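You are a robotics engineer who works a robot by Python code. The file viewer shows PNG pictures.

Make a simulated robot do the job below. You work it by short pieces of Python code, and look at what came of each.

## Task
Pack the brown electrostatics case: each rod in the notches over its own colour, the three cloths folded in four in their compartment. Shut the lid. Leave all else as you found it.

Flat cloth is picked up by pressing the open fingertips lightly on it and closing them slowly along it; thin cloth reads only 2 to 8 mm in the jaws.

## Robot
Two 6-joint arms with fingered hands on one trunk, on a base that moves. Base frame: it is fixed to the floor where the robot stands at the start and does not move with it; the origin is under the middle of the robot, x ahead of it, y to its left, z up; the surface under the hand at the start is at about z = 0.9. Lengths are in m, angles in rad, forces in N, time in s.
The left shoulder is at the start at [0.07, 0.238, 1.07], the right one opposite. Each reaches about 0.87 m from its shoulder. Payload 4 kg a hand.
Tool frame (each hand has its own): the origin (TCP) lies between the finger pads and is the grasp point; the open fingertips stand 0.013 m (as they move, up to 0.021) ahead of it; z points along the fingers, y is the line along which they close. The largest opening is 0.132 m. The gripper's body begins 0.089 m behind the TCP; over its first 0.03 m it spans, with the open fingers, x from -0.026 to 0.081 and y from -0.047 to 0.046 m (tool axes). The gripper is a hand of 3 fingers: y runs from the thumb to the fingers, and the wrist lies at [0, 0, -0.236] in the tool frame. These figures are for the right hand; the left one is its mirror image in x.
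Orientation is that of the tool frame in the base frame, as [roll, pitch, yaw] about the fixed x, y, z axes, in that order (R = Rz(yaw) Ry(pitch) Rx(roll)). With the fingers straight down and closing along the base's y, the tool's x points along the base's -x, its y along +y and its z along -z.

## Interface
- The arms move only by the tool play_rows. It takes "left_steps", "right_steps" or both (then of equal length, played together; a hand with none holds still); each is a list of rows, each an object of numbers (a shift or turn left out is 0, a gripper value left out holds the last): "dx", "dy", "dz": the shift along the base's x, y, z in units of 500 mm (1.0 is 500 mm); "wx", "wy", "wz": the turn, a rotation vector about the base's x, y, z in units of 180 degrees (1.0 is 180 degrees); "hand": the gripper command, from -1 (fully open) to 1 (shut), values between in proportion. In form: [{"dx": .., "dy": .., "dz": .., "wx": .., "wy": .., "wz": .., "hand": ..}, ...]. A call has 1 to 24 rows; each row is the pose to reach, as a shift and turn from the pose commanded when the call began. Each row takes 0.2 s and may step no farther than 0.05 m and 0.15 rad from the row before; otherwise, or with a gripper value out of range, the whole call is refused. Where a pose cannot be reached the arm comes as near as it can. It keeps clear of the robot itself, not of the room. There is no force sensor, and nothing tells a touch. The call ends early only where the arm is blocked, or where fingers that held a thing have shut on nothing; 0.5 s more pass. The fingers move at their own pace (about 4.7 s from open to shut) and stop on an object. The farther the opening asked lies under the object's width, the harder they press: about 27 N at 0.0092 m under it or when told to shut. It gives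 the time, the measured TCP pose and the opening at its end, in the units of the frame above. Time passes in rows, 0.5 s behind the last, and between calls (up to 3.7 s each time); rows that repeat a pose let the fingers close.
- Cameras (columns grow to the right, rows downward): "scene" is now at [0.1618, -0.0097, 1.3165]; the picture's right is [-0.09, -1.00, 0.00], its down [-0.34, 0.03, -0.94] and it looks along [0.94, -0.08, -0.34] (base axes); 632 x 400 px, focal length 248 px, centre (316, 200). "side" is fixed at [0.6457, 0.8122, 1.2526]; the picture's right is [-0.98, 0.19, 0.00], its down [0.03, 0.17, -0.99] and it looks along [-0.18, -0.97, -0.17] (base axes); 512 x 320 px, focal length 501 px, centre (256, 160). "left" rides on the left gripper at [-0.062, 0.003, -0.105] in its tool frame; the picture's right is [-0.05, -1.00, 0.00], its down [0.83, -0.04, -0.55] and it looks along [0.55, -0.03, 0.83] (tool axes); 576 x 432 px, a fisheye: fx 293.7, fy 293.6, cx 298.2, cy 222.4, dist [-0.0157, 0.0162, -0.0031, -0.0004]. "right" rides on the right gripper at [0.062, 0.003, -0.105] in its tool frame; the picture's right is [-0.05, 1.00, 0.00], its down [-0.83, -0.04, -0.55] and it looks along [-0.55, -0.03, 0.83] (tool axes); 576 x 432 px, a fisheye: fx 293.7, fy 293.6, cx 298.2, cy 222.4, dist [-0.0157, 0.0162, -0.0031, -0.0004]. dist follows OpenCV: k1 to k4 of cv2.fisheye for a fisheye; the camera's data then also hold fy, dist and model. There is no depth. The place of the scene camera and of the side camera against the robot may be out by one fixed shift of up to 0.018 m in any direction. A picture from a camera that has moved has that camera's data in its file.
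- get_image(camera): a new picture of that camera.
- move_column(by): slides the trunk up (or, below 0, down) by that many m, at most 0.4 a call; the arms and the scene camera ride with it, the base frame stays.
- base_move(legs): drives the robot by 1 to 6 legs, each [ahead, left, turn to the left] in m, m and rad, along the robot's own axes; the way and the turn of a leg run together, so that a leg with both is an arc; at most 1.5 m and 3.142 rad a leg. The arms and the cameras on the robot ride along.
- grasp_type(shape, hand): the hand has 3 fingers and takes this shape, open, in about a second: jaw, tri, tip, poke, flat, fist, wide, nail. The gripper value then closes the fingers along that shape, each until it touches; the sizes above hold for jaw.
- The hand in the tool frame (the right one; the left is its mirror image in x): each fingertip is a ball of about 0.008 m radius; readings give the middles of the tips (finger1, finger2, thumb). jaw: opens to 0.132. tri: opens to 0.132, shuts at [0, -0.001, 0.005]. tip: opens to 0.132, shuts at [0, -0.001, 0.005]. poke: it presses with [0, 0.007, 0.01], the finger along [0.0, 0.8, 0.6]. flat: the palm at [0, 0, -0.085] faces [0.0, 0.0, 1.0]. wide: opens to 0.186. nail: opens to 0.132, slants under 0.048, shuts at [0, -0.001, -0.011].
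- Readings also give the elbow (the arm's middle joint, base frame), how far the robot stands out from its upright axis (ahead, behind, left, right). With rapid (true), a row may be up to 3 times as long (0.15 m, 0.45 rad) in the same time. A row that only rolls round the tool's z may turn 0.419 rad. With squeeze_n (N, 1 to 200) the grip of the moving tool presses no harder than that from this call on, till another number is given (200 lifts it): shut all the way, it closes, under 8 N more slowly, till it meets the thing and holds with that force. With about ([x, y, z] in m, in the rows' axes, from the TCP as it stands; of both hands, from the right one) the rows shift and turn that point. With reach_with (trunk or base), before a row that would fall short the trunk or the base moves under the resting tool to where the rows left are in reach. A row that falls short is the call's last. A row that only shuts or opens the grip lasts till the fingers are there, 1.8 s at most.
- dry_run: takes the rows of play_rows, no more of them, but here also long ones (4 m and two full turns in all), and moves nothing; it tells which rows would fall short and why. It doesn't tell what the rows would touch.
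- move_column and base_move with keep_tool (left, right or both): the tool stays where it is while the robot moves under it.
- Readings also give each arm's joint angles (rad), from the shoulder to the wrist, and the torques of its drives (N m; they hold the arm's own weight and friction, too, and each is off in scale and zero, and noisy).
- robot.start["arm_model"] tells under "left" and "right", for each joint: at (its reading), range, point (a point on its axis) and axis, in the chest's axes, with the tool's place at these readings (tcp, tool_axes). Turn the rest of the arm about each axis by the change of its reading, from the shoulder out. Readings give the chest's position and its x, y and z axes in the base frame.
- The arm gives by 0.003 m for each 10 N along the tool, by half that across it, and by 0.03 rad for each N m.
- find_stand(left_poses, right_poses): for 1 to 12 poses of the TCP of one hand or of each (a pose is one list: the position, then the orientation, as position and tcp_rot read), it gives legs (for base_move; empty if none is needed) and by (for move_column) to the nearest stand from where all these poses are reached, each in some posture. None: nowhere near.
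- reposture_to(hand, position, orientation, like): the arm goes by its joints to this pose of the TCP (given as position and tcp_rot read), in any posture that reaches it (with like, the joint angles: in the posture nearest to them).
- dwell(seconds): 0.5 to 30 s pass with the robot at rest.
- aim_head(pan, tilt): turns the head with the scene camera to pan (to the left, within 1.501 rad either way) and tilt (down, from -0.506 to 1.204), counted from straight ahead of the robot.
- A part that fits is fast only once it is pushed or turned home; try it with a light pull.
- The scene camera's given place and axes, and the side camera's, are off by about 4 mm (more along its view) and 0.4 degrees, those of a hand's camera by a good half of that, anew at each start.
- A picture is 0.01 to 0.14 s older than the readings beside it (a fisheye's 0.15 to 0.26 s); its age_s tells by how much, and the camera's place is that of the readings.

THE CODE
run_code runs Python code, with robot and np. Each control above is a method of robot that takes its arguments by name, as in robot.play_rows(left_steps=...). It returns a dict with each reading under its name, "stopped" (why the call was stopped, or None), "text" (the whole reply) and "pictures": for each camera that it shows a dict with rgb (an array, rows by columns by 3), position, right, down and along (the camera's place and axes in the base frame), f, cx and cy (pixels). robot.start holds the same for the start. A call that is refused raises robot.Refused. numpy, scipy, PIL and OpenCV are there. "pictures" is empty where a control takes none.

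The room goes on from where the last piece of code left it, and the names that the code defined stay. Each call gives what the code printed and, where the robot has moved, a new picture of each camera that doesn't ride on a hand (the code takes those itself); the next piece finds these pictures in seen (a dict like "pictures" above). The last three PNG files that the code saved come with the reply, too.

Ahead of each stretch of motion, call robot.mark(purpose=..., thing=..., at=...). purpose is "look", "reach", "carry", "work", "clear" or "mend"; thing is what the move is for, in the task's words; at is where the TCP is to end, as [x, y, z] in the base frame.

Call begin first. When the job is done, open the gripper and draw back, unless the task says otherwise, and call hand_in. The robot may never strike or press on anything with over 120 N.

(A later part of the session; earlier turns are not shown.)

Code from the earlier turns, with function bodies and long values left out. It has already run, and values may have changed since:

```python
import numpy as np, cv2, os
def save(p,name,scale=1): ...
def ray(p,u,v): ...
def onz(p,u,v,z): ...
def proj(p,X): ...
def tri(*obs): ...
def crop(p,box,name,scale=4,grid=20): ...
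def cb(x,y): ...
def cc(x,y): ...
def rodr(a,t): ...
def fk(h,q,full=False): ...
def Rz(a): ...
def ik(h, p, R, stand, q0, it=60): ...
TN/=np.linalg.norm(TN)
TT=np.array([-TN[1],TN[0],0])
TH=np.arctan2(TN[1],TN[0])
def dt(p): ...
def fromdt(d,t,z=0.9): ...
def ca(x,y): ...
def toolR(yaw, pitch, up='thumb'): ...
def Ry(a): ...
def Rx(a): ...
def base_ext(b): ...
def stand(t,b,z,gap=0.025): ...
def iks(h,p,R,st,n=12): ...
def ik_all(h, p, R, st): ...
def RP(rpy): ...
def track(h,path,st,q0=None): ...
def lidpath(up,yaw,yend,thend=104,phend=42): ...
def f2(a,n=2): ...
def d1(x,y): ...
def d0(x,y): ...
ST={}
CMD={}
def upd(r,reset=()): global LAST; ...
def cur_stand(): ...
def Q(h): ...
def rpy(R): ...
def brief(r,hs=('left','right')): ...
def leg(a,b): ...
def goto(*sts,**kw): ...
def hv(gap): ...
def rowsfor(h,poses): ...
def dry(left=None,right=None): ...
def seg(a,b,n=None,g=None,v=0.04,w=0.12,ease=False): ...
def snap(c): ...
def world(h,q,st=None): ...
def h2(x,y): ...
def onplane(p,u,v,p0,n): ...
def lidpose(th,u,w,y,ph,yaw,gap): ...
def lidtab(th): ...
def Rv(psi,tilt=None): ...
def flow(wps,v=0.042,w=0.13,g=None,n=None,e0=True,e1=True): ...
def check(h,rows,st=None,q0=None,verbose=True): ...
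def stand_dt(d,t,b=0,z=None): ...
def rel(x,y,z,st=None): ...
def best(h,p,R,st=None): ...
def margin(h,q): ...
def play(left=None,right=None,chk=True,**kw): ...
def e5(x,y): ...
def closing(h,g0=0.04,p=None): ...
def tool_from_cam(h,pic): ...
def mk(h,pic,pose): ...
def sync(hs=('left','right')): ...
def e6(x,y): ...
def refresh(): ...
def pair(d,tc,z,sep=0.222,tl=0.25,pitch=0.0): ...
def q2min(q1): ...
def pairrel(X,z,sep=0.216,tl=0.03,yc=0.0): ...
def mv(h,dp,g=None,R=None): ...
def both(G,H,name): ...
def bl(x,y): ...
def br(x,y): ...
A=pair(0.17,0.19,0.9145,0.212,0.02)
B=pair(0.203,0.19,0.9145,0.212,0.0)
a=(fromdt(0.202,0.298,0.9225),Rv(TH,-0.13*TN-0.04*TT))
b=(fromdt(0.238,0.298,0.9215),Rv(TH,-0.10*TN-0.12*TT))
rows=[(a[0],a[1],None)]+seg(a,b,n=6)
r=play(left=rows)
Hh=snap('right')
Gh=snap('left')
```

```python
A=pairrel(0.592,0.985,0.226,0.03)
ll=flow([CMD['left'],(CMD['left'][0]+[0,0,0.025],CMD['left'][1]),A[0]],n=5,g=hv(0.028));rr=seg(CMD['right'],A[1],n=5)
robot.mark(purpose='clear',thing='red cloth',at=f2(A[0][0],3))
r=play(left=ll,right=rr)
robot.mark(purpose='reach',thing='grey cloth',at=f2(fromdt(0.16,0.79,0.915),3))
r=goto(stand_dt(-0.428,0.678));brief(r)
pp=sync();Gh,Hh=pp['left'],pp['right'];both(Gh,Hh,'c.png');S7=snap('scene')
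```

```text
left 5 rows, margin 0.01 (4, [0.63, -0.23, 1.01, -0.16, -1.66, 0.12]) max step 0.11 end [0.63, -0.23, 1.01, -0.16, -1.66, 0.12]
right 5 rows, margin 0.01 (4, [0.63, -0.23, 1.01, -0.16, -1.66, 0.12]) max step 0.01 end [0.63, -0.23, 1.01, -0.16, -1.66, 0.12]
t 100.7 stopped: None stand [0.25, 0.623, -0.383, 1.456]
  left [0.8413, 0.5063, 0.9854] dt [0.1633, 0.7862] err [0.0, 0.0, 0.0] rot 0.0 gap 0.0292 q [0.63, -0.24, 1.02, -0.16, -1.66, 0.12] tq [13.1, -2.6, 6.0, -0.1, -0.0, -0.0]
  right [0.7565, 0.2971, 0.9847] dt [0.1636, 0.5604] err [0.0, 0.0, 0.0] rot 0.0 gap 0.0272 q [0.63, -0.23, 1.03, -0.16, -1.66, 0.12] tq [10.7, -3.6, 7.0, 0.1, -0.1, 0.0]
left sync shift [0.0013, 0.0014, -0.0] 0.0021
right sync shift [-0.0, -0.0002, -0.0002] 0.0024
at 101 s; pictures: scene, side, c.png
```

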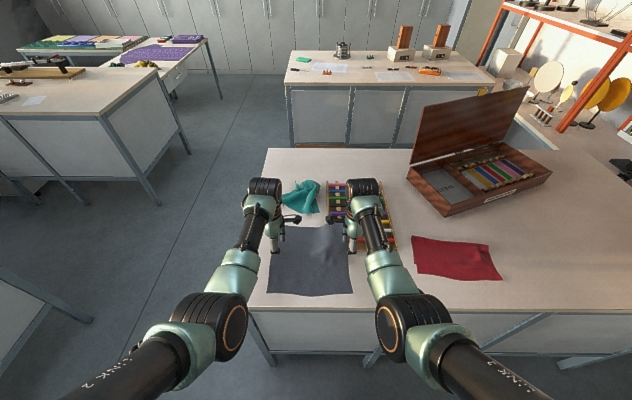

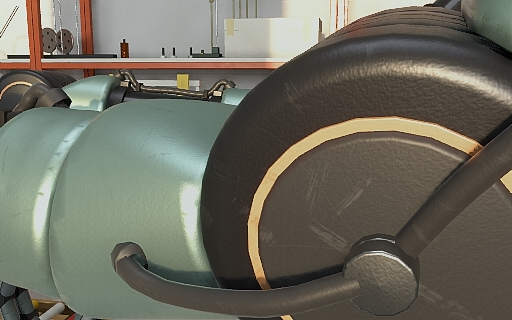

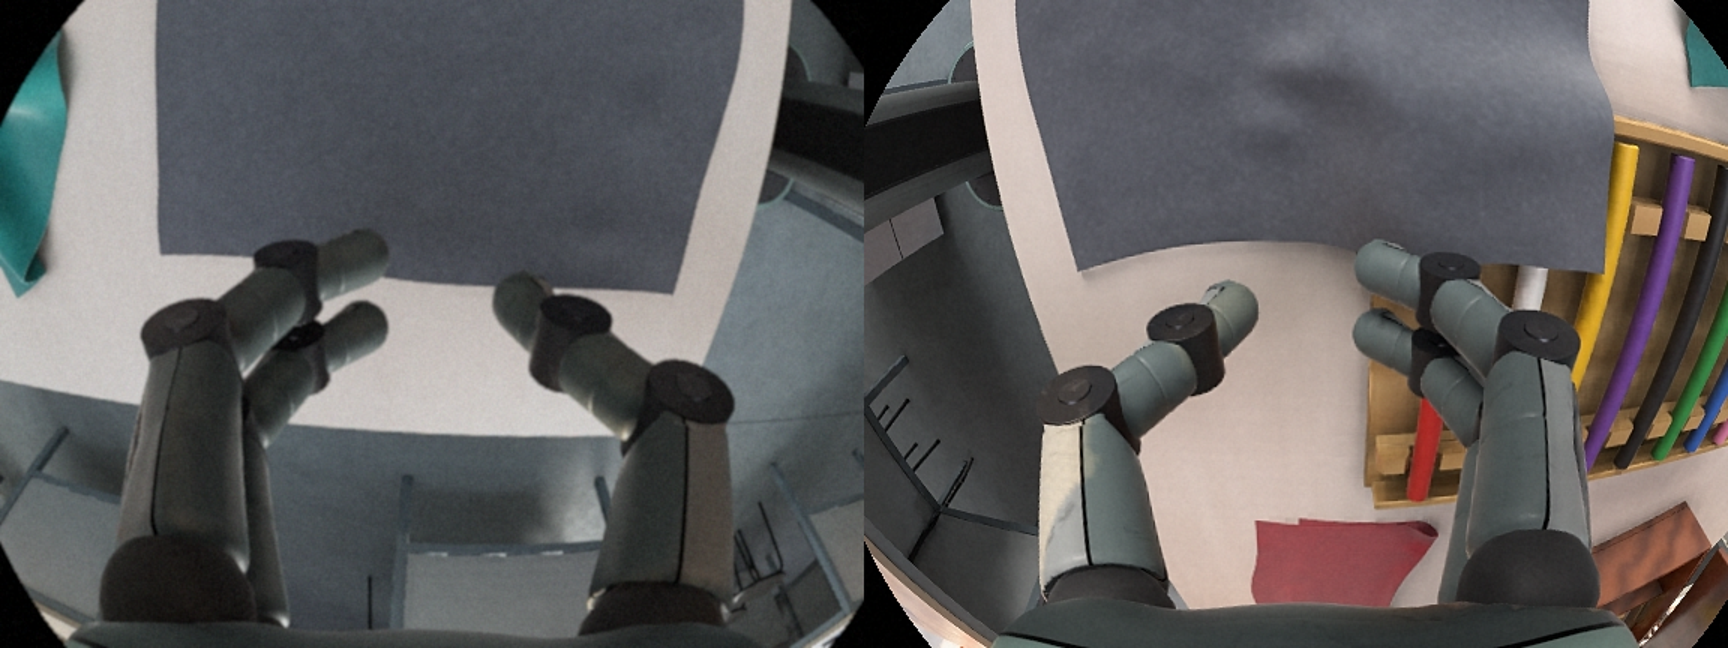

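```python
upd(LAST)
print('left edge',[f2(dt(onz(Gh,*bl(*q),.901)),4) for q in [(673,294),(450,284),(400,277),(160,253)]])
print('table left edge',[f2(dt(onz(Gh,*bl(*q),.9)),4) for q in [(600,436),(400,434),(50,390)]],'front',[f2(dt(onz(Gh,*bl(*q),.9)),4) for q in [(790,10),(710,350)]])
print('right edge',[f2(dt(onz(Hh,*br(*q),z)),4) for q,z in [((1080,271),.901),((1260,241),.901),((1340,248),.903),((1604,273),.935)]])
print('tray left wall',[f2(dt(onz(Hh,*br(*q),z)),4) for q,z in [((1620,118),.932),((1725,142),.932),((1373,298),.906),((1375,507),.906)]])
print('teal',[f2(dt(onz(Gh,*bl(*q),.903)),4) for q in [(60,35),(68,120),(20,297)]],f2(dt(onz(Hh,*br(1692,87),.903)),4))
```

```text
left edge [[0.0418, 0.8173], [0.1607, 0.8205], [0.1848, 0.818], [0.3175, 0.8059]]
table left edge [[0.0572, 0.9224], [0.1856, 0.924], [0.4863, 0.9223]] front [[0.0021, 0.652], [0.0011, 0.8524]]
right edge [[0.0427, 0.5449], [0.1394, 0.552], [0.1758, 0.5473], [0.2953, 0.5477]]
tray left wall [[0.2924, 0.6174], [0.3661, 0.619], [0.1908, 0.5225], [0.1985, 0.3564]]
teal [[0.3715, 0.6751], [0.3695, 0.7241], [0.4669, 0.8331]] [0.3665, 0.6437]
at 101 s; pictures: none, as the robot has not moved
```

```python
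def descend(h,tgt,R,g=None):
    return flow([CMD[h],(tgt+[0,0,0.012],R)],v=0.028,e1=False,g=g)+[(tgt+[0,0,dz],R,g) for dz in(0.005,0.0015,0)]
tgt=fromdt(0.164,0.797,0.9125)
robot.mark(purpose='reach',thing='grey cloth',at=f2(tgt,3))
r=play(left=descend('left',tgt,Rv(TH)));brief(r,['left'])
c=dt(np.array(cur_stand()[:2]));print(c)
robot.mark(purpose='work',thing='grey cloth',at=f2(tgt+0.086*TT,3))
zc=CMD['left'][0][2]
r=goto(stand_dt(c[0],c[1]+0.086,cur_stand()[2]-TH));brief(r)
pp=sync();Gh,Hh=pp['left'],pp['right'];both(Gh,Hh,'c.png');crop(snap('scene'),(220,160,420,330),'a.png',5)
```

```text
left 6 rows, margin 0.02 (0, [0.64, -0.22, 0.98, -0.16, -1.62, 0.13]) max step 0.12 end [0.68, -0.2, 0.7, -0.15, -1.4, 0.15]
t 102.3 stopped: None stand [0.25, 0.626, -0.383, 1.456]
  left [0.8468, 0.5164, 0.9148] dt [0.1646, 0.7976] err [0.0007, 0.0003, 0.0023] rot 0.005 gap 0.0296 q [0.69, -0.2, 0.71, -0.15, -1.41, 0.15] tq [12.3, -2.9, 4.0, 0.1, 0.2, 0.0]
[-0.4294  0.6741]
t 104.0 stopped: None stand [0.283, 0.709, -0.383, 1.456]
  left [0.8796, 0.5975, 0.9151] dt [0.1644, 0.8851] err [0.0, 0.0, 0.0] rot 0.0 gap 0.0296 q [0.69, -0.2, 0.71, -0.15, -1.41, 0.14] tq [11.7, -2.9, 3.6, 0.1, -0.1, -0.0]
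  right [0.7895, 0.3815, 0.9856] dt [0.1624, 0.651] err [0.0, 0.0, 0.0] rot 0.0 gap 0.0272 q [0.63, -0.23, 1.02, -0.15, -1.66, 0.12] tq [11.3, -2.2, 6.7, 0.2, 0.1, -0.0]
left sync shift [0.0013, 0.0013, -0.0001] 0.0016
right sync shift [-0.0, -0.0005, -0.0002] 0.0032
at 104 s; pictures: scene, side, c.png, a.png
```

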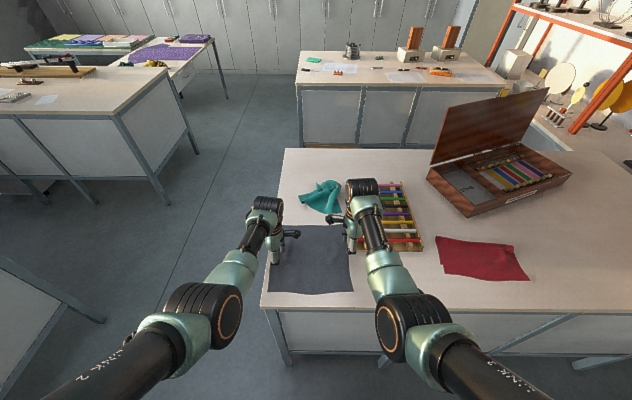

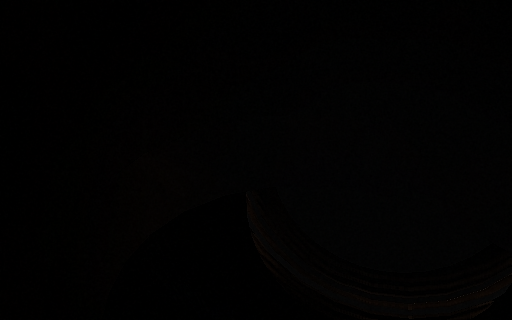

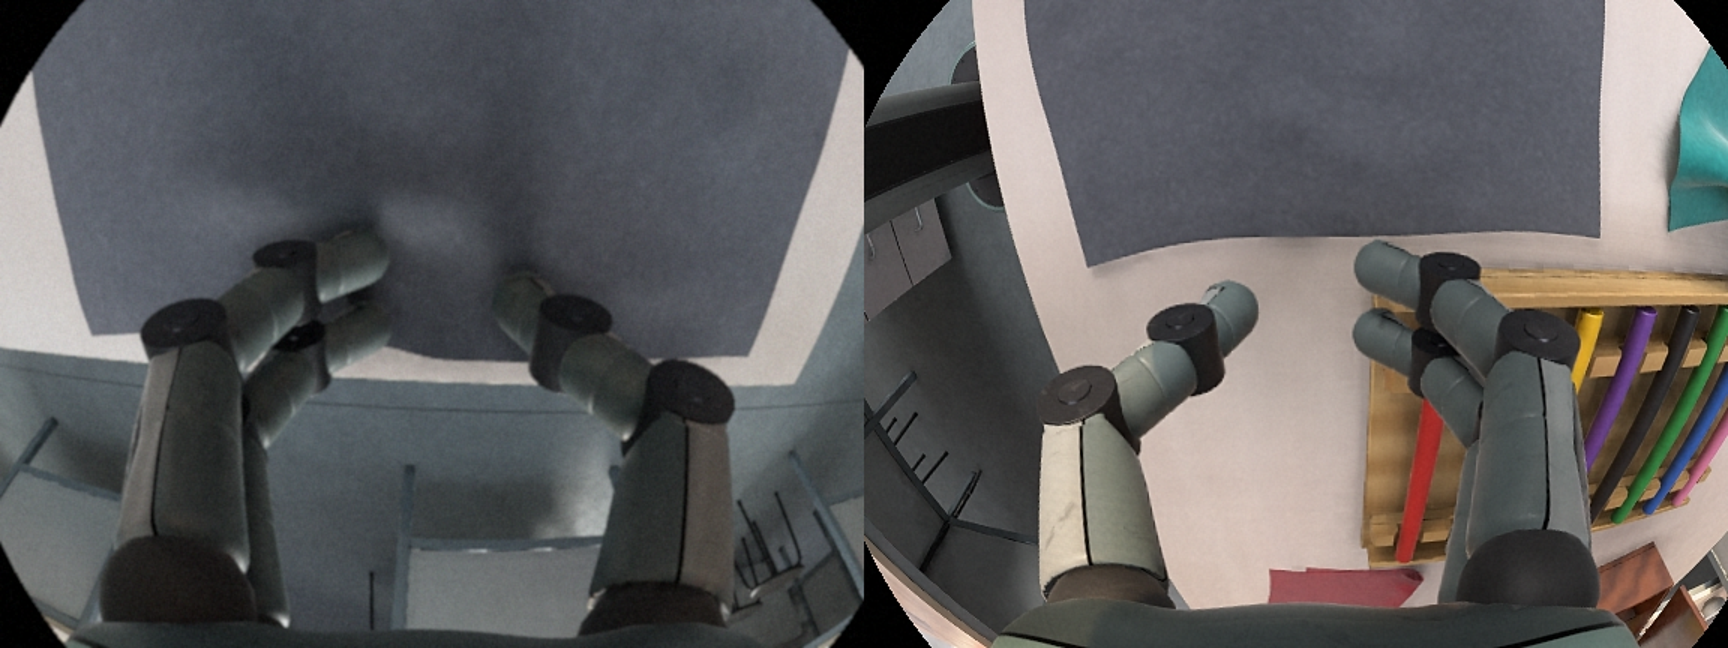

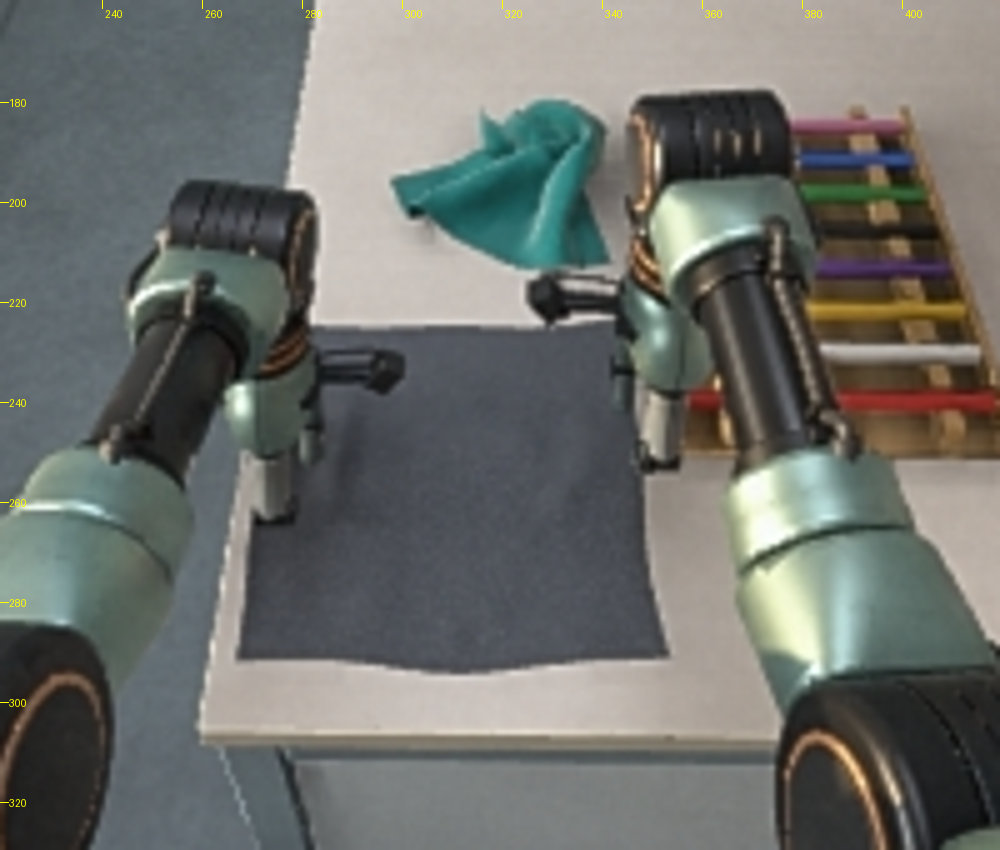

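```python
upd(LAST)
CMD['left']=(np.r_[ST['left'][0][:2],zc],ST['left'][1])
E=[dt(onz(Hh,*br(*q),.901)) for q in [(1088,267),(1260,236),(1340,237),(1600,238)]];print(E)
print([f2(dt(onz(Gh,*bl(*q),.901)),4) for q in [(747,355),(440,358),(92,335)]])
dm=(E[0][0]+E[3][0])/2-0.015
tgt=fromdt(dm,(E[1][1]+E[2][1])/2+0.022,0.9125);print(dt(tgt))
robot.mark(purpose='reach',thing='grey cloth',at=f2(tgt,3))
r=play(right=descend('right',tgt,Rv(TH)));brief(r)
robot.mark(purpose='work',thing='grey cloth',at=f2(tgt,3))
rows={h:closing(h,0.028) for h in('left','right')}
r=play(chk=False,**rows);brief(r)
rows={h:[mv(h,[0,0,dz]) for dz in(0.004,0.012,0.024)] for h in('left','right')}
r=play(**rows);brief(r)
Hh=snap('right');Gh=snap('left');both(Gh,Hh,'c.png');crop(snap('scene'),(220,160,420,330),'a.png',5)
```

```text
[array([0.0466, 0.6363]), array([0.1384, 0.6441]), array([0.1749, 0.6417]), array([0.3147, 0.6423])]
[[0.0432, 0.9083], [0.1662, 0.9138], [0.3151, 0.9117]]
[0.1656 0.6649]
right 6 rows, margin 0.01 (0, [0.64, -0.23, 0.96, -0.16, -1.61, 0.13]) max step 0.16 end [0.73, -0.23, 0.61, -0.18, -1.36, 0.2]
t 105.6 stopped: None stand [0.282, 0.706, -0.384, 1.456]
  left [0.879, 0.5956, 0.9156] dt [0.1645, 0.8831] err [-0.0006, -0.0019, 0.0031] rot 0.001 gap 0.0296 q [0.69, -0.2, 0.72, -0.15, -1.41, 0.14] tq [13.8, -2.8, 4.9, 0.1, 0.1, 0.0]
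  right [0.799, 0.391, 0.9145] dt [0.1676, 0.6634] err [0.0013, -0.0021, 0.002] rot 0.007 gap 0.0279 q [0.73, -0.23, 0.62, -0.17, -1.36, 0.19] tq [9.1, -2.9, 4.8, 0.2, 0.1, -0.0]
t 109.0 stopped: None stand [0.283, 0.706, -0.384, 1.456]
  left [0.8793, 0.5955, 0.9149] dt [0.1648, 0.8831] err [-0.0003, -0.002, 0.0024] rot 0.002 gap 0.0 q [0.69, -0.2, 0.72, -0.15, -1.41, 0.14] tq [13.9, -3.0, 5.7, -0.0, 0.1, 0.0]
  right [0.7978, 0.3912, 0.9126] dt [0.1664, 0.6632] err [0.0001, -0.0019, 0.0001] rot 0.006 gap 0.0063 q [0.73, -0.23, 0.63, -0.17, -1.37, 0.19] tq [10.6, -2.8, 6.0, -0.0, -0.0, 0.0]
left 3 rows, margin 0.04 (2, [0.66, -0.21, 0.83, -0.16, -1.49, 0.13]) max step 0.06 end [0.66, -0.21, 0.83, -0.16, -1.49, 0.13]
right 3 rows, margin 0.01 (2, [0.69, -0.25, 0.76, -0.19, -1.46, 0.18]) max step 0.07 end [0.69, -0.25, 0.76, -0.19, -1.46, 0.18]
t 110.3 stopped: None stand [0.283, 0.706, -0.384, 1.456]
  left [0.8791, 0.5957, 0.9393] dt [0.1646, 0.8832] err [-0.0005, -0.0018, 0.0028] rot 0.002 gap 0.0 q [0.66, -0.21, 0.84, -0.16, -1.51, 0.13] tq [14.4, -3.5, 5.5, -0.1, 0.1, 0.0]
  right [0.7972, 0.3917, 0.9362] dt [0.1657, 0.6634] err [-0.0005, -0.0014, -0.0003] rot 0.006 gap 0.0056 q [0.68, -0.25, 0.78, -0.19, -1.47, 0.18] tq [11.6, -3.3, 6.6, 0.0, 0.1, 0.0]
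at 111 s; pictures: scene, side, c.png, a.png
```

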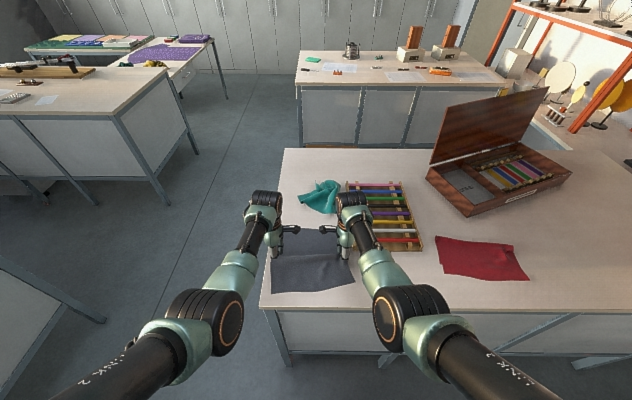

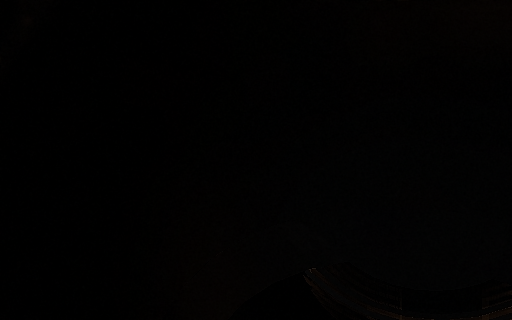

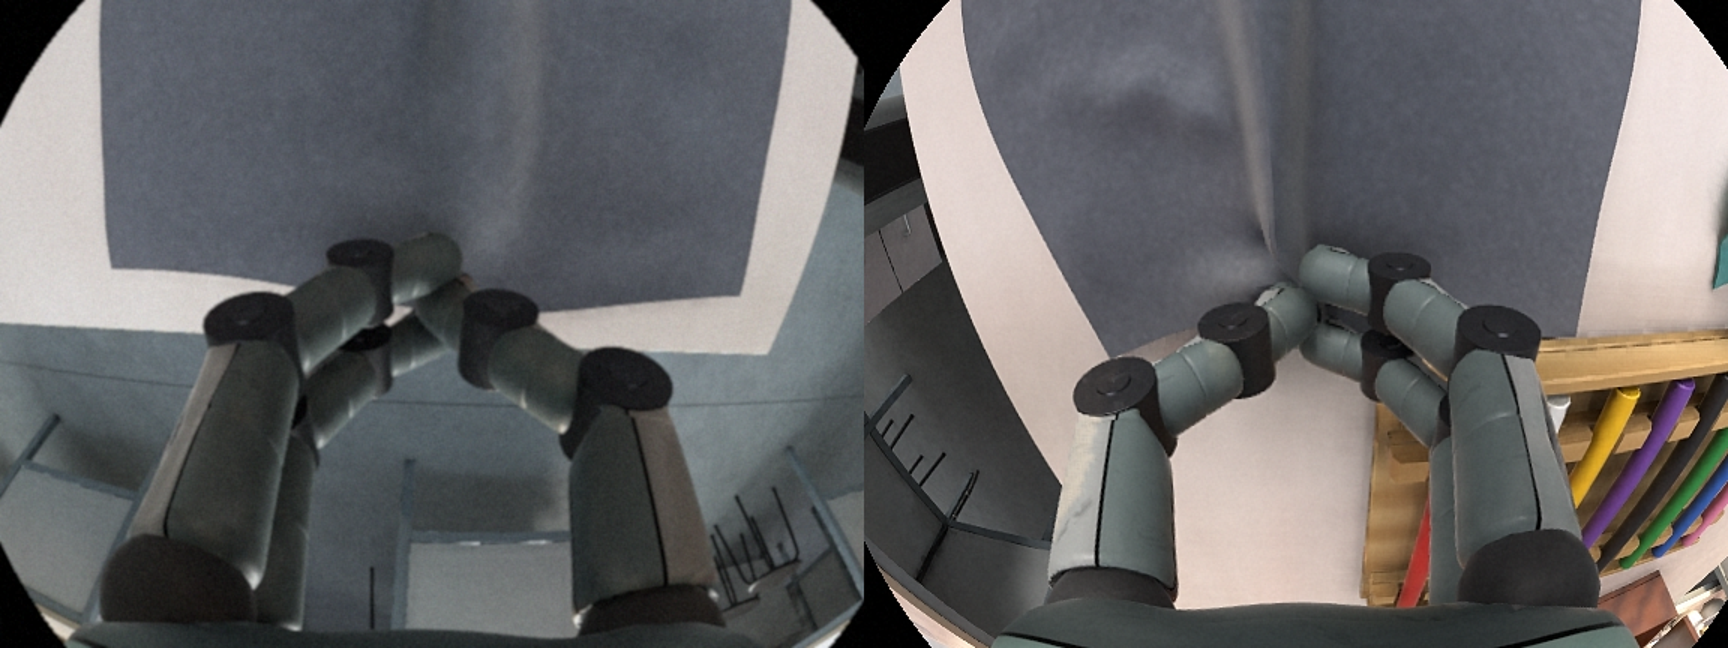

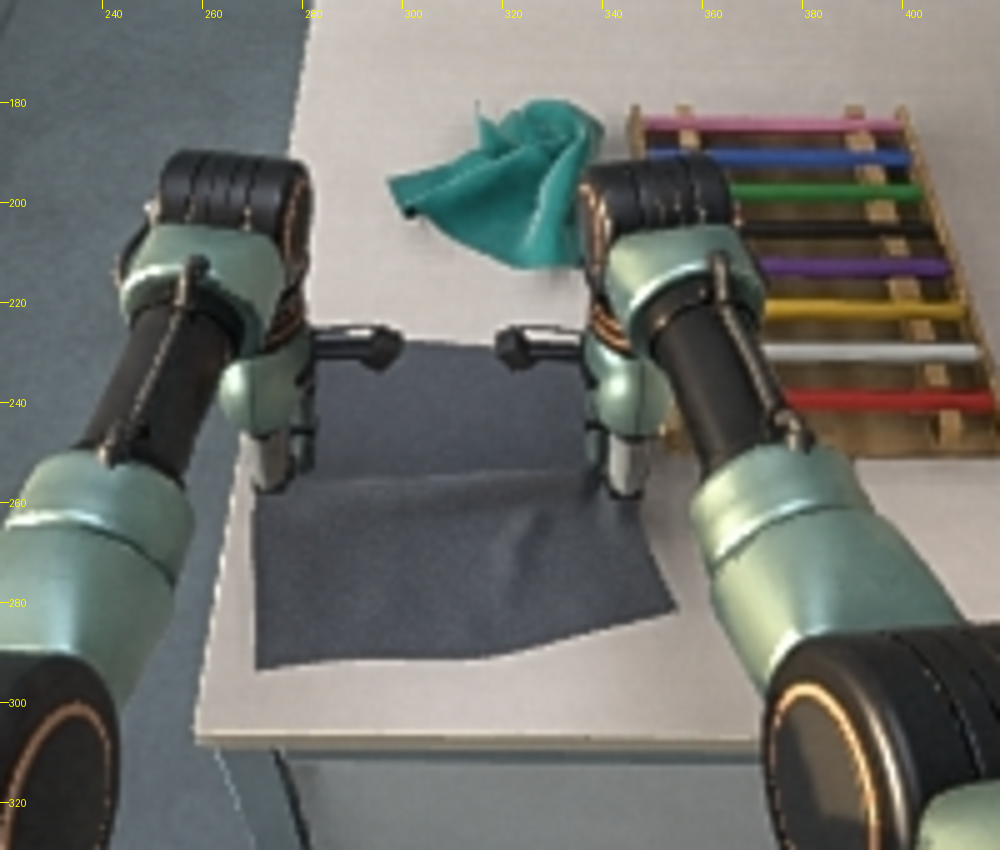

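```python
upd(LAST,('left','right'))
E=[dt(onz(Gh,*bl(*q),.901)) for q in [(740,295),(560,311),(280,283),(112,267)]];print(E)
dm=(E[0][0]+E[3][0])/2-0.014
tgt=fromdt(dm,E[1][1]-0.024,0.9125);print(dt(tgt))
g=hv(0.028);Rl=Rv(TH)
rows=seg(CMD['left'],(tgt+[0,0,0.018],Rl),n=5,g=g)+[(tgt+[0,0,dz],Rl,g) for dz in(0.011,0.005,0.0015,0)]
robot.mark(purpose='mend',thing='grey cloth',at=f2(tgt,3))
r=play(left=rows);brief(r,['left'])
r=play(left=closing('left',0.028),chk=False);brief(r,['left'])
if r['left_finger_gap']>0.002:
    r=play(left=[mv('left',[0,0,dz]) for dz in(0.004,0.012,0.024)]);brief(r)
Hh=snap('right');Gh=snap('left');both(Gh,Hh,'c.png');crop(snap('scene'),(220,160,420,330),'a.png',5)
```

```text
[array([0.0384, 0.8919]), array([0.1212, 0.9054]), array([0.2291, 0.8977]), array([0.3135, 0.8896])]
[0.1619 0.8814]
left 9 rows, margin 0.04 (4, [0.66, -0.21, 0.81, -0.17, -1.48, 0.14]) max step 0.04 end [0.68, -0.2, 0.71, -0.16, -1.4, 0.15]
t 113.3 stopped: None stand [0.282, 0.706, -0.384, 1.456]
  left [0.8778, 0.5937, 0.915] dt [0.1641, 0.8809] err [0.0018, -0.0013, 0.0025] rot 0.01 gap 0.0284 q [0.68, -0.21, 0.72, -0.16, -1.41, 0.15] tq [11.3, -2.6, 3.4, 0.2, -0.1, -0.0]
t 115.5 stopped: None stand [0.283, 0.705, -0.384, 1.456]
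  left [0.8765, 0.5941, 0.9125] dt [0.1628, 0.8808] err [0.0005, -0.0009, 0.0] rot 0.006 gap 0.0068 q [0.68, -0.21, 0.72, -0.16, -1.41, 0.15] tq [13.2, -2.8, 5.5, -0.1, 0.0, -0.0]
left 3 rows, margin 0.03 (2, [0.65, -0.21, 0.84, -0.17, -1.5, 0.14]) max step 0.06 end [0.65, -0.21, 0.84, -0.17, -1.5, 0.14]
t 116.6 stopped: None stand [0.283, 0.705, -0.384, 1.456]
  left [0.8758, 0.5947, 0.9359] dt [0.1619, 0.881] err [-0.0002, -0.0003, -0.0006] rot 0.006 gap 0.006 q [0.65, -0.21, 0.85, -0.17, -1.5, 0.13] tq [14.3, -3.5, 5.5, -0.1, 0.1, 0.0]
  right [0.7976, 0.3911, 0.936] dt [0.1662, 0.663] err [0.0004, -0.0006, -0.0002] rot 0.0 gap 0.0056 q [0.69, -0.24, 0.77, -0.18, -1.47, 0.18] tq [11.5, -2.9, 6.4, 0.0, 0.0, 0.0]
at 117 s; pictures: scene, side, c.png, a.png
```

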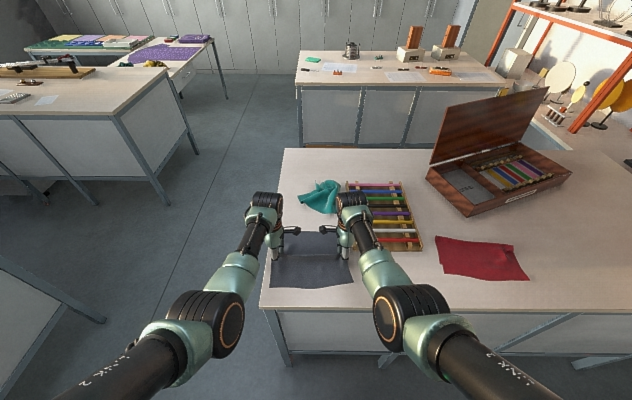

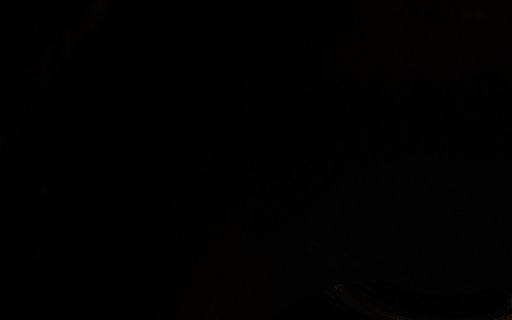

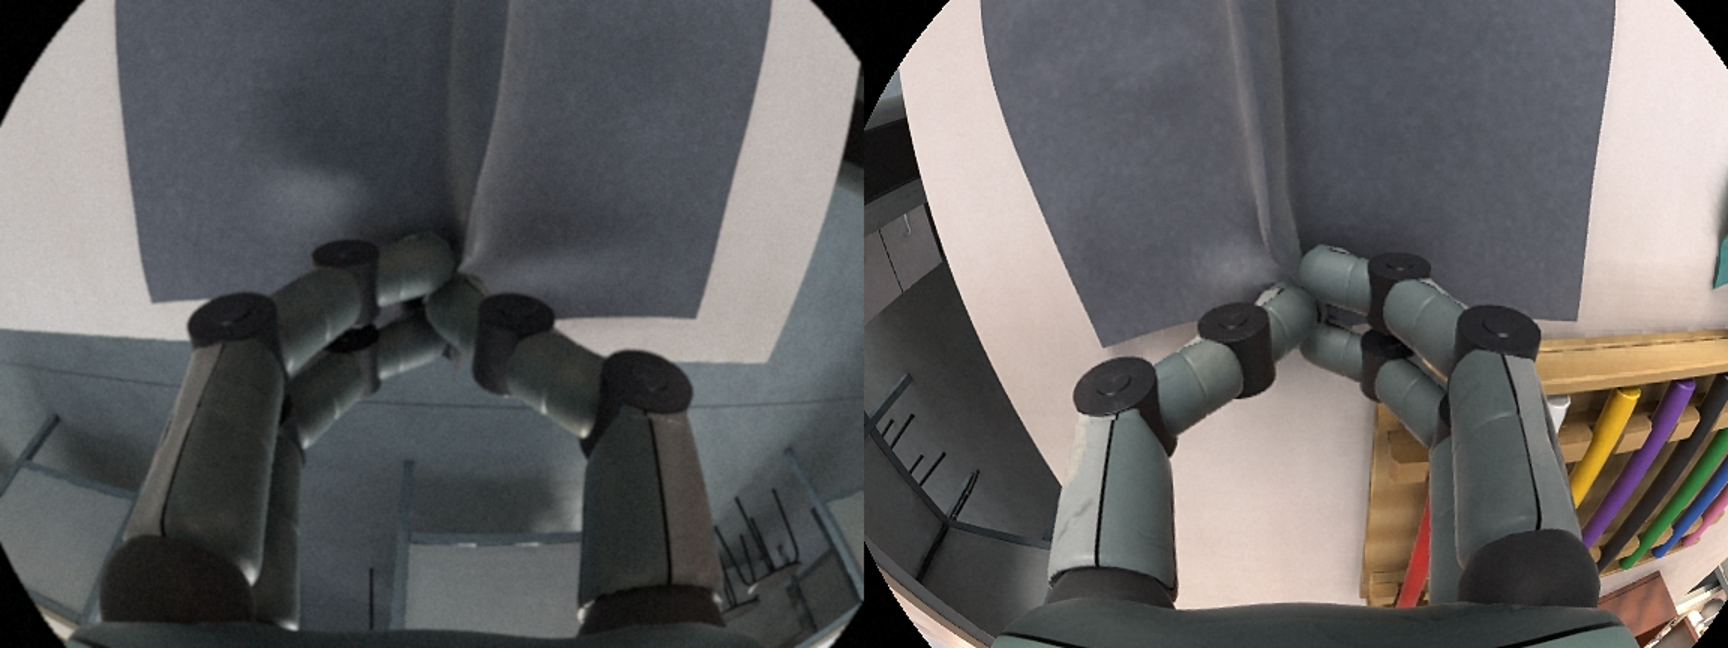

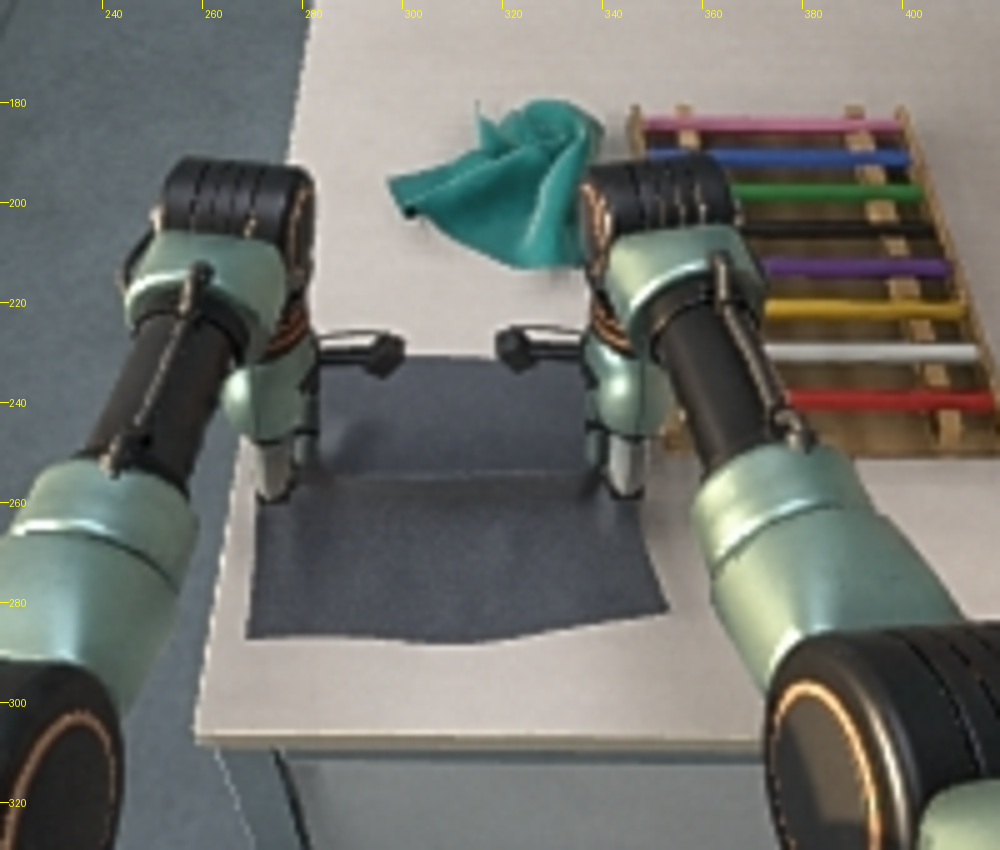

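```python
upd(LAST,('left','right'))
W=[pairrel(0.597,0.99,0.217,0.04,0.006),pairrel(0.607,1.085,0.216,0.05)]
ll=flow([CMD['left']]+[w[0] for w in W],n=8);rr=flow([CMD['right']]+[w[1] for w in W],n=8)
robot.mark(purpose='work',thing='grey cloth',at=f2(fromdt(0.165,0.39,0.93),3))
r=play(left=ll,right=rr);brief(r)
crop(snap('scene'),(220,160,420,330),'a.png',5)
r=goto(stand_dt(-0.643,0.495));brief(r)
W=[pairrel(0.60,1.0,0.216,0.04),pairrel(0.585,0.935,0.216,0.04)]
ll=flow([CMD['left']]+[w[0] for w in W],n=6);rr=flow([CMD['right']]+[w[1] for w in W],n=6)
r=play(left=ll,right=rr);brief(r)
crop(snap('side'),(200,120,512,320),'b.png',3);crop(snap('scene'),(220,180,420,330),'c.png',5)
```

```text
left 8 rows, margin 0.02 (4, [0.68, -0.23, 1.08, -0.14, -1.77, 0.12]) max step 0.06 end [0.74, -0.25, 1.15, -0.14, -1.89, 0.12]
right 8 rows, margin 0.01 (3, [0.67, -0.25, 1.04, -0.15, -1.71, 0.13]) max step 0.08 end [0.74, -0.25, 1.15, -0.14, -1.89, 0.12]
t 119.2 stopped: None stand [0.283, 0.705, -0.384, 1.456]
  left [0.8862, 0.578, 1.0857] dt [0.1778, 0.8695] err [0.0001, -0.0003, 0.0007] rot 0.005 gap 0.0054 q [0.74, -0.25, 1.16, -0.15, -1.9, 0.12] tq [14.7, -2.7, 5.6, 0.0, 0.1, -0.0]
  right [0.8046, 0.3779, 1.0843] dt [0.1777, 0.6534] err [-0.0006, -0.0001, -0.0007] rot 0.004 gap 0.0056 q [0.74, -0.25, 1.15, -0.14, -1.9, 0.13] tq [11.4, -3.2, 7.2, -0.0, 0.0, -0.0]
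t 122.5 stopped: None stand [-0.014, 0.545, -0.382, 1.456]
  left [0.5894, 0.4187, 1.0861] dt [-0.037, 0.61] err [0.0, 0.0, 0.0] rot 0.0 gap 0.0054 q [0.74, -0.25, 1.16, -0.15, -1.9, 0.12] tq [15.1, -2.7, 5.5, 0.1, 0.1, 0.1]
  right [0.5089, 0.2189, 1.0845] dt [-0.0362, 0.3946] err [0.0, 0.0, 0.0] rot 0.0 gap 0.0056 q [0.74, -0.25, 1.15, -0.14, -1.9, 0.13] tq [11.9, -2.5, 6.4, 0.2, 0.0, 0.0]
left 6 rows, margin 0.02 (5, [0.62, -0.22, 0.88, -0.14, -1.51, 0.14]) max step 0.08 end [0.62, -0.22, 0.88, -0.14, -1.51, 0.14]
right 6 rows, margin 0.02 (5, [0.62, -0.22, 0.88, -0.14, -1.51, 0.14]) max step 0.08 end [0.62, -0.22, 0.88, -0.14, -1.51, 0.14]
t 124.4 stopped: None stand [-0.013, 0.545, -0.382, 1.456]
  left [0.5701, 0.4278, 0.934] dt [-0.0583, 0.6112] err [0.001, 0.0006, -0.001] rot 0.005 gap 0.0054 q [0.62, -0.22, 0.89, -0.13, -1.51, 0.14] tq [13.8, -3.7, 6.0, -0.0, -0.0, -0.0]
  right [0.4897, 0.2267, 0.9342] dt [-0.0569, 0.3946] err [0.0011, -0.0, -0.0008] rot 0.004 gap 0.0056 q [0.63, -0.22, 0.87, -0.14, -1.51, 0.14] tq [10.7, -3.1, 7.1, 0.1, -0.1, -0.0]
at 125 s; pictures: scene, side, a.png, b.png, c.png
```

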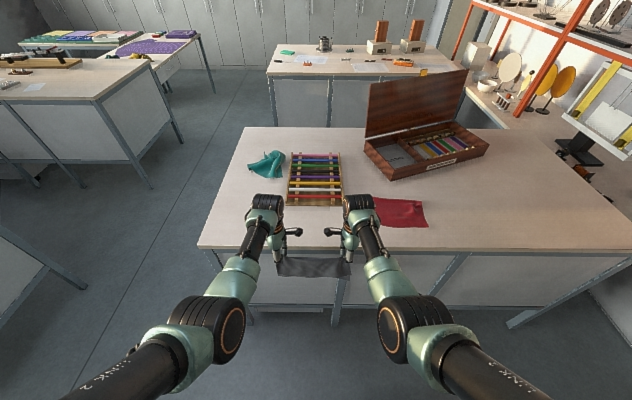

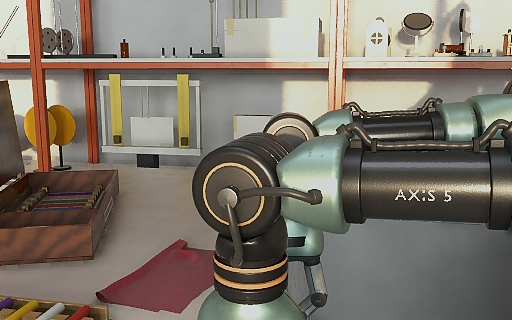

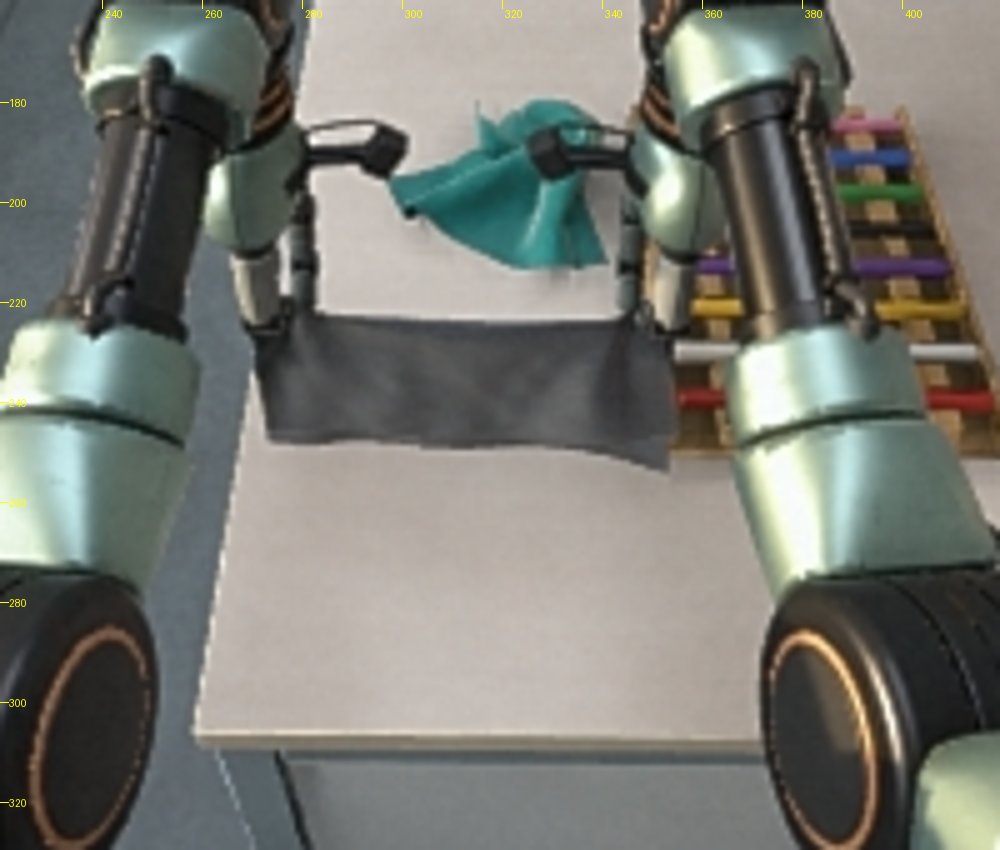

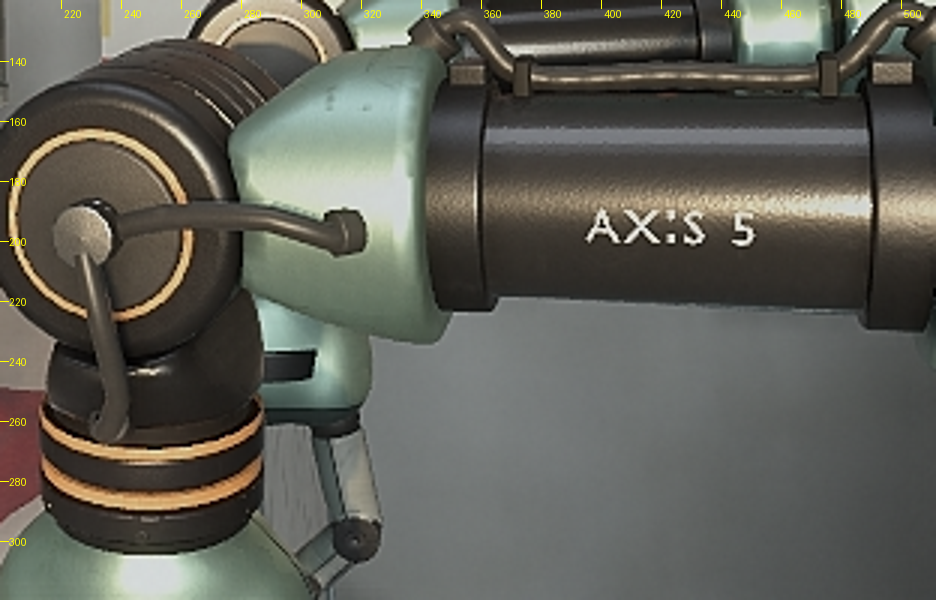

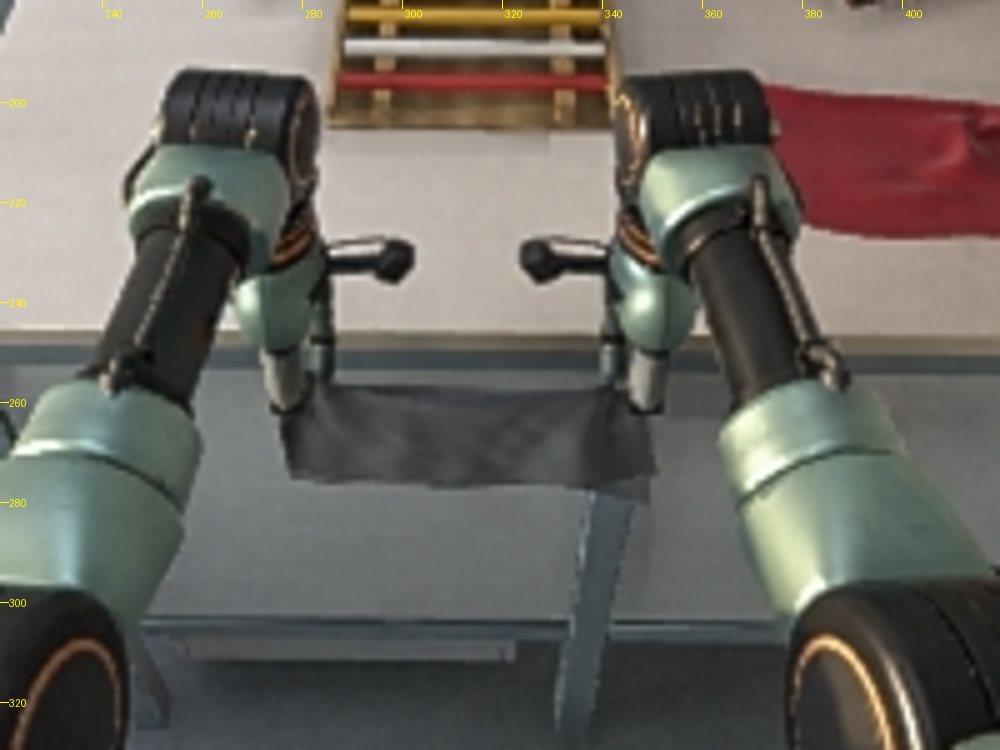

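```python
c=dt(np.array(cur_stand()[:2]))
r=goto(stand_dt(c[0]+0.210,c[1],cur_stand()[2]-TH));brief(r)
pp=sync();Gh,Hh=pp['left'],pp['right'];both(Gh,Hh,'c.png');crop(snap('scene'),(220,180,420,330),'a.png',5)
```

```text
t 127.3 stopped: None stand [0.183, 0.466, -0.384, 1.456]
  left [0.7651, 0.3474, 0.9339] dt [0.1526, 0.6103] err [0.0, 0.0, 0.0] rot 0.0 gap 0.0054 q [0.62, -0.22, 0.89, -0.13, -1.51, 0.14] tq [13.1, -3.7, 5.9, -0.1, -0.0, -0.1]
  right [0.6844, 0.1464, 0.934] dt [0.1537, 0.3937] err [0.0, 0.0, 0.0] rot 0.0 gap 0.0056 q [0.62, -0.22, 0.88, -0.14, -1.51, 0.14] tq [10.4, -3.3, 6.9, -0.1, -0.1, -0.1]
left sync shift [0.0004, 0.0015, 0.0006] 0.0037
right sync shift [-0.0021, 0.0007, 0.0006] 0.0026
at 127 s; pictures: scene, side, c.png, a.png
```

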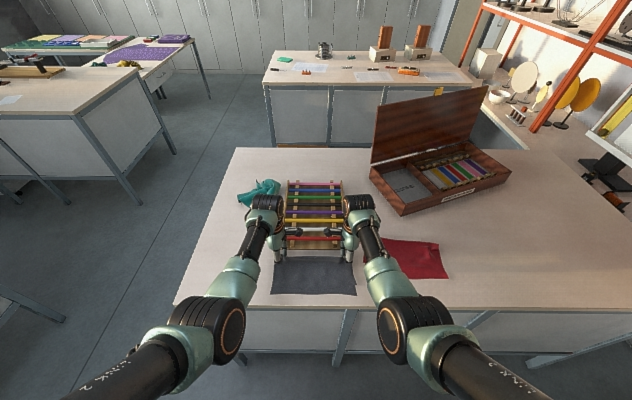

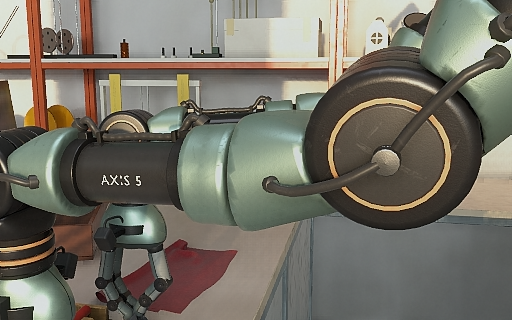

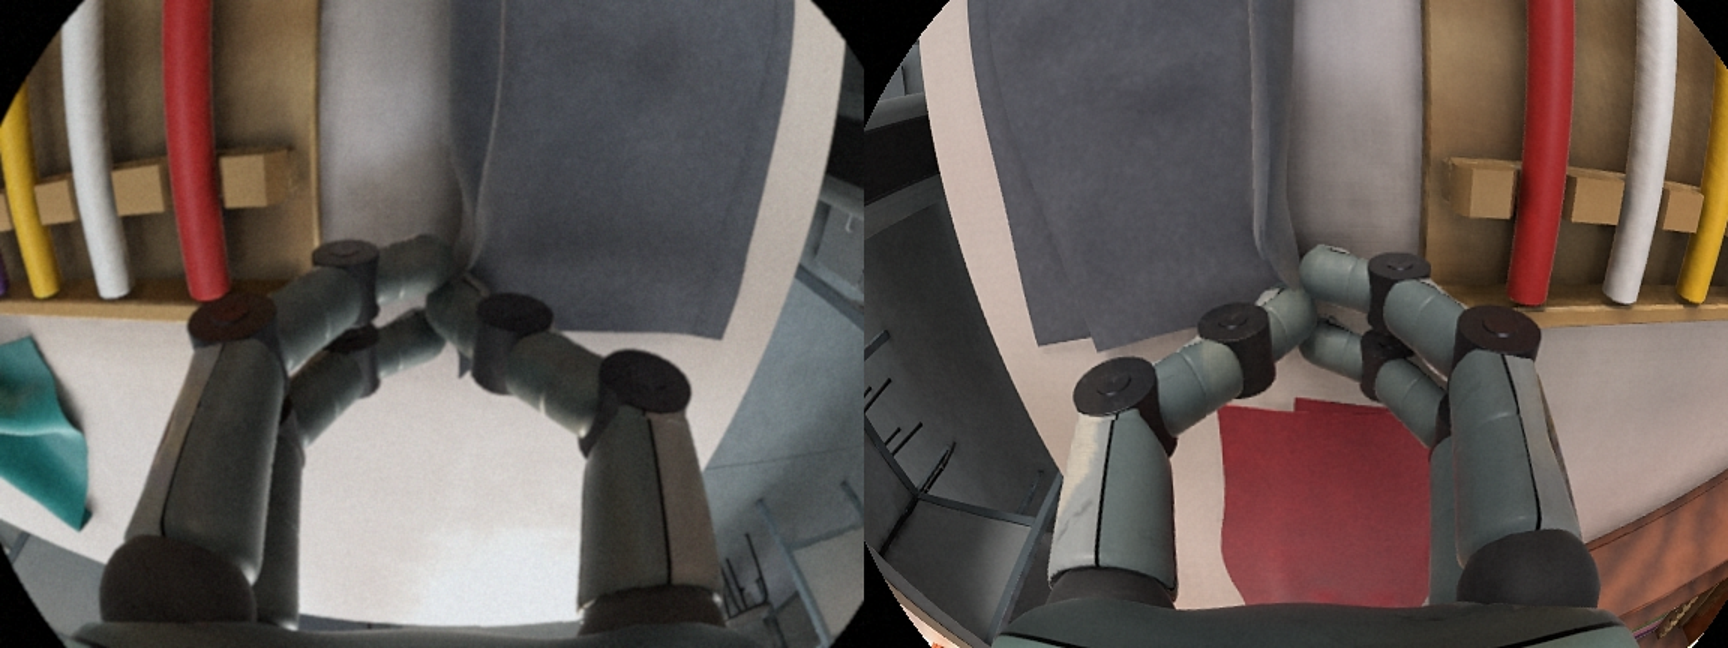

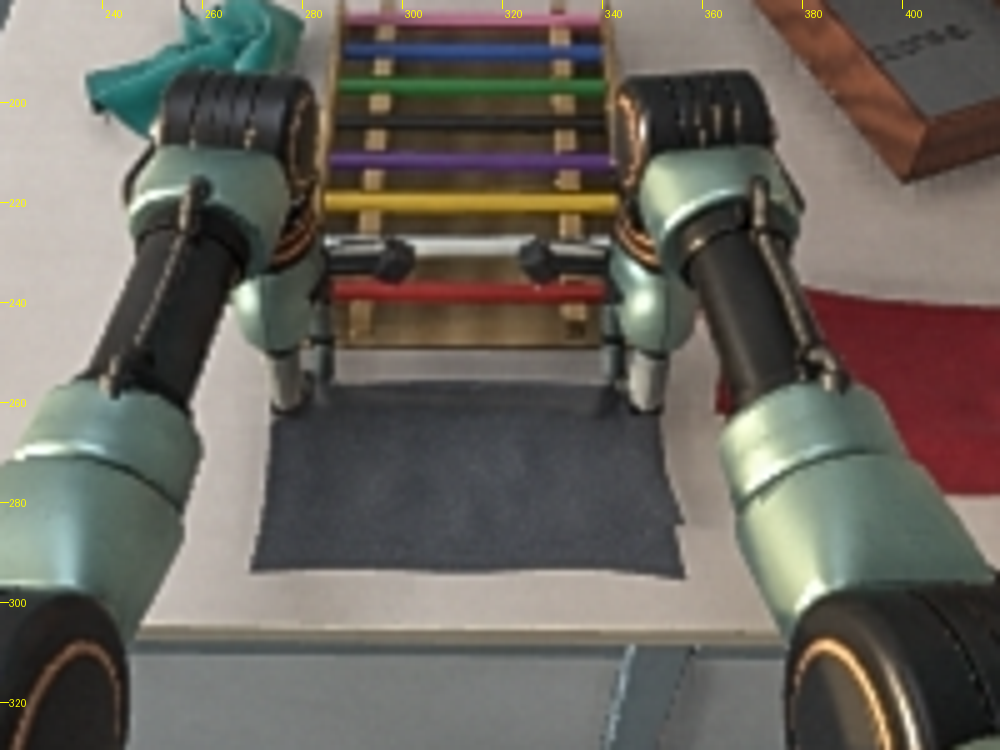

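```python
upd(LAST,('left','right'))
rows={}
for h in('left','right'):
    rows[h]=[mv(h,TN*0.005+[0,0,-0.005]),mv(h,TN*0.010+[0,0,-0.010]),mv(h,TN*0.013+[0,0,-0.011])]+[mv(h,TN*0.013+[0,0,-0.010],hv(0.02))]*4+[mv(h,TN*0.013+[0,0,dz],hv(0.02)) for dz in(0.0,0.018,0.045,0.07)]
robot.mark(purpose='clear',thing='grey cloth',at=f2(rows['right'][-1][0],3))
r=play(**rows);brief(r)
Hh=snap('right');Gh=snap('left');both(Gh,Hh,'c.png');S8=snap('scene');crop(S8,(220,180,420,330),'a.png',5)
HT1,GT1=Hh,Gh
```

```text
left 11 rows, margin 0.01 (10, [0.66, -0.24, 1.03, -0.14, -1.7, 0.13]) max step 0.1 end [0.66, -0.24, 1.03, -0.14, -1.7, 0.13]
right 11 rows, margin 0.02 (10, [0.67, -0.24, 1.02, -0.15, -1.7, 0.13]) max step 0.1 end [0.67, -0.24, 1.02, -0.15, -1.7, 0.13]
t 130.1 stopped: None stand [0.182, 0.466, -0.384, 1.456]
  left [0.7761, 0.343, 1.0049] dt [0.1645, 0.6103] err [-0.001, 0.0005, 0.001] rot 0.002 gap 0.0211 q [0.66, -0.24, 1.04, -0.14, -1.7, 0.13] tq [14.6, -3.2, 5.5, 0.1, 0.1, -0.0]
  right [0.6953, 0.1416, 1.0053] dt [0.1656, 0.3933] err [-0.0011, 0.0001, 0.0013] rot 0.003 gap 0.0197 q [0.67, -0.24, 1.03, -0.15, -1.7, 0.13] tq [10.9, -2.5, 6.8, 0.2, -0.2, -0.0]
at 130 s; pictures: scene, side, c.png, a.png
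```

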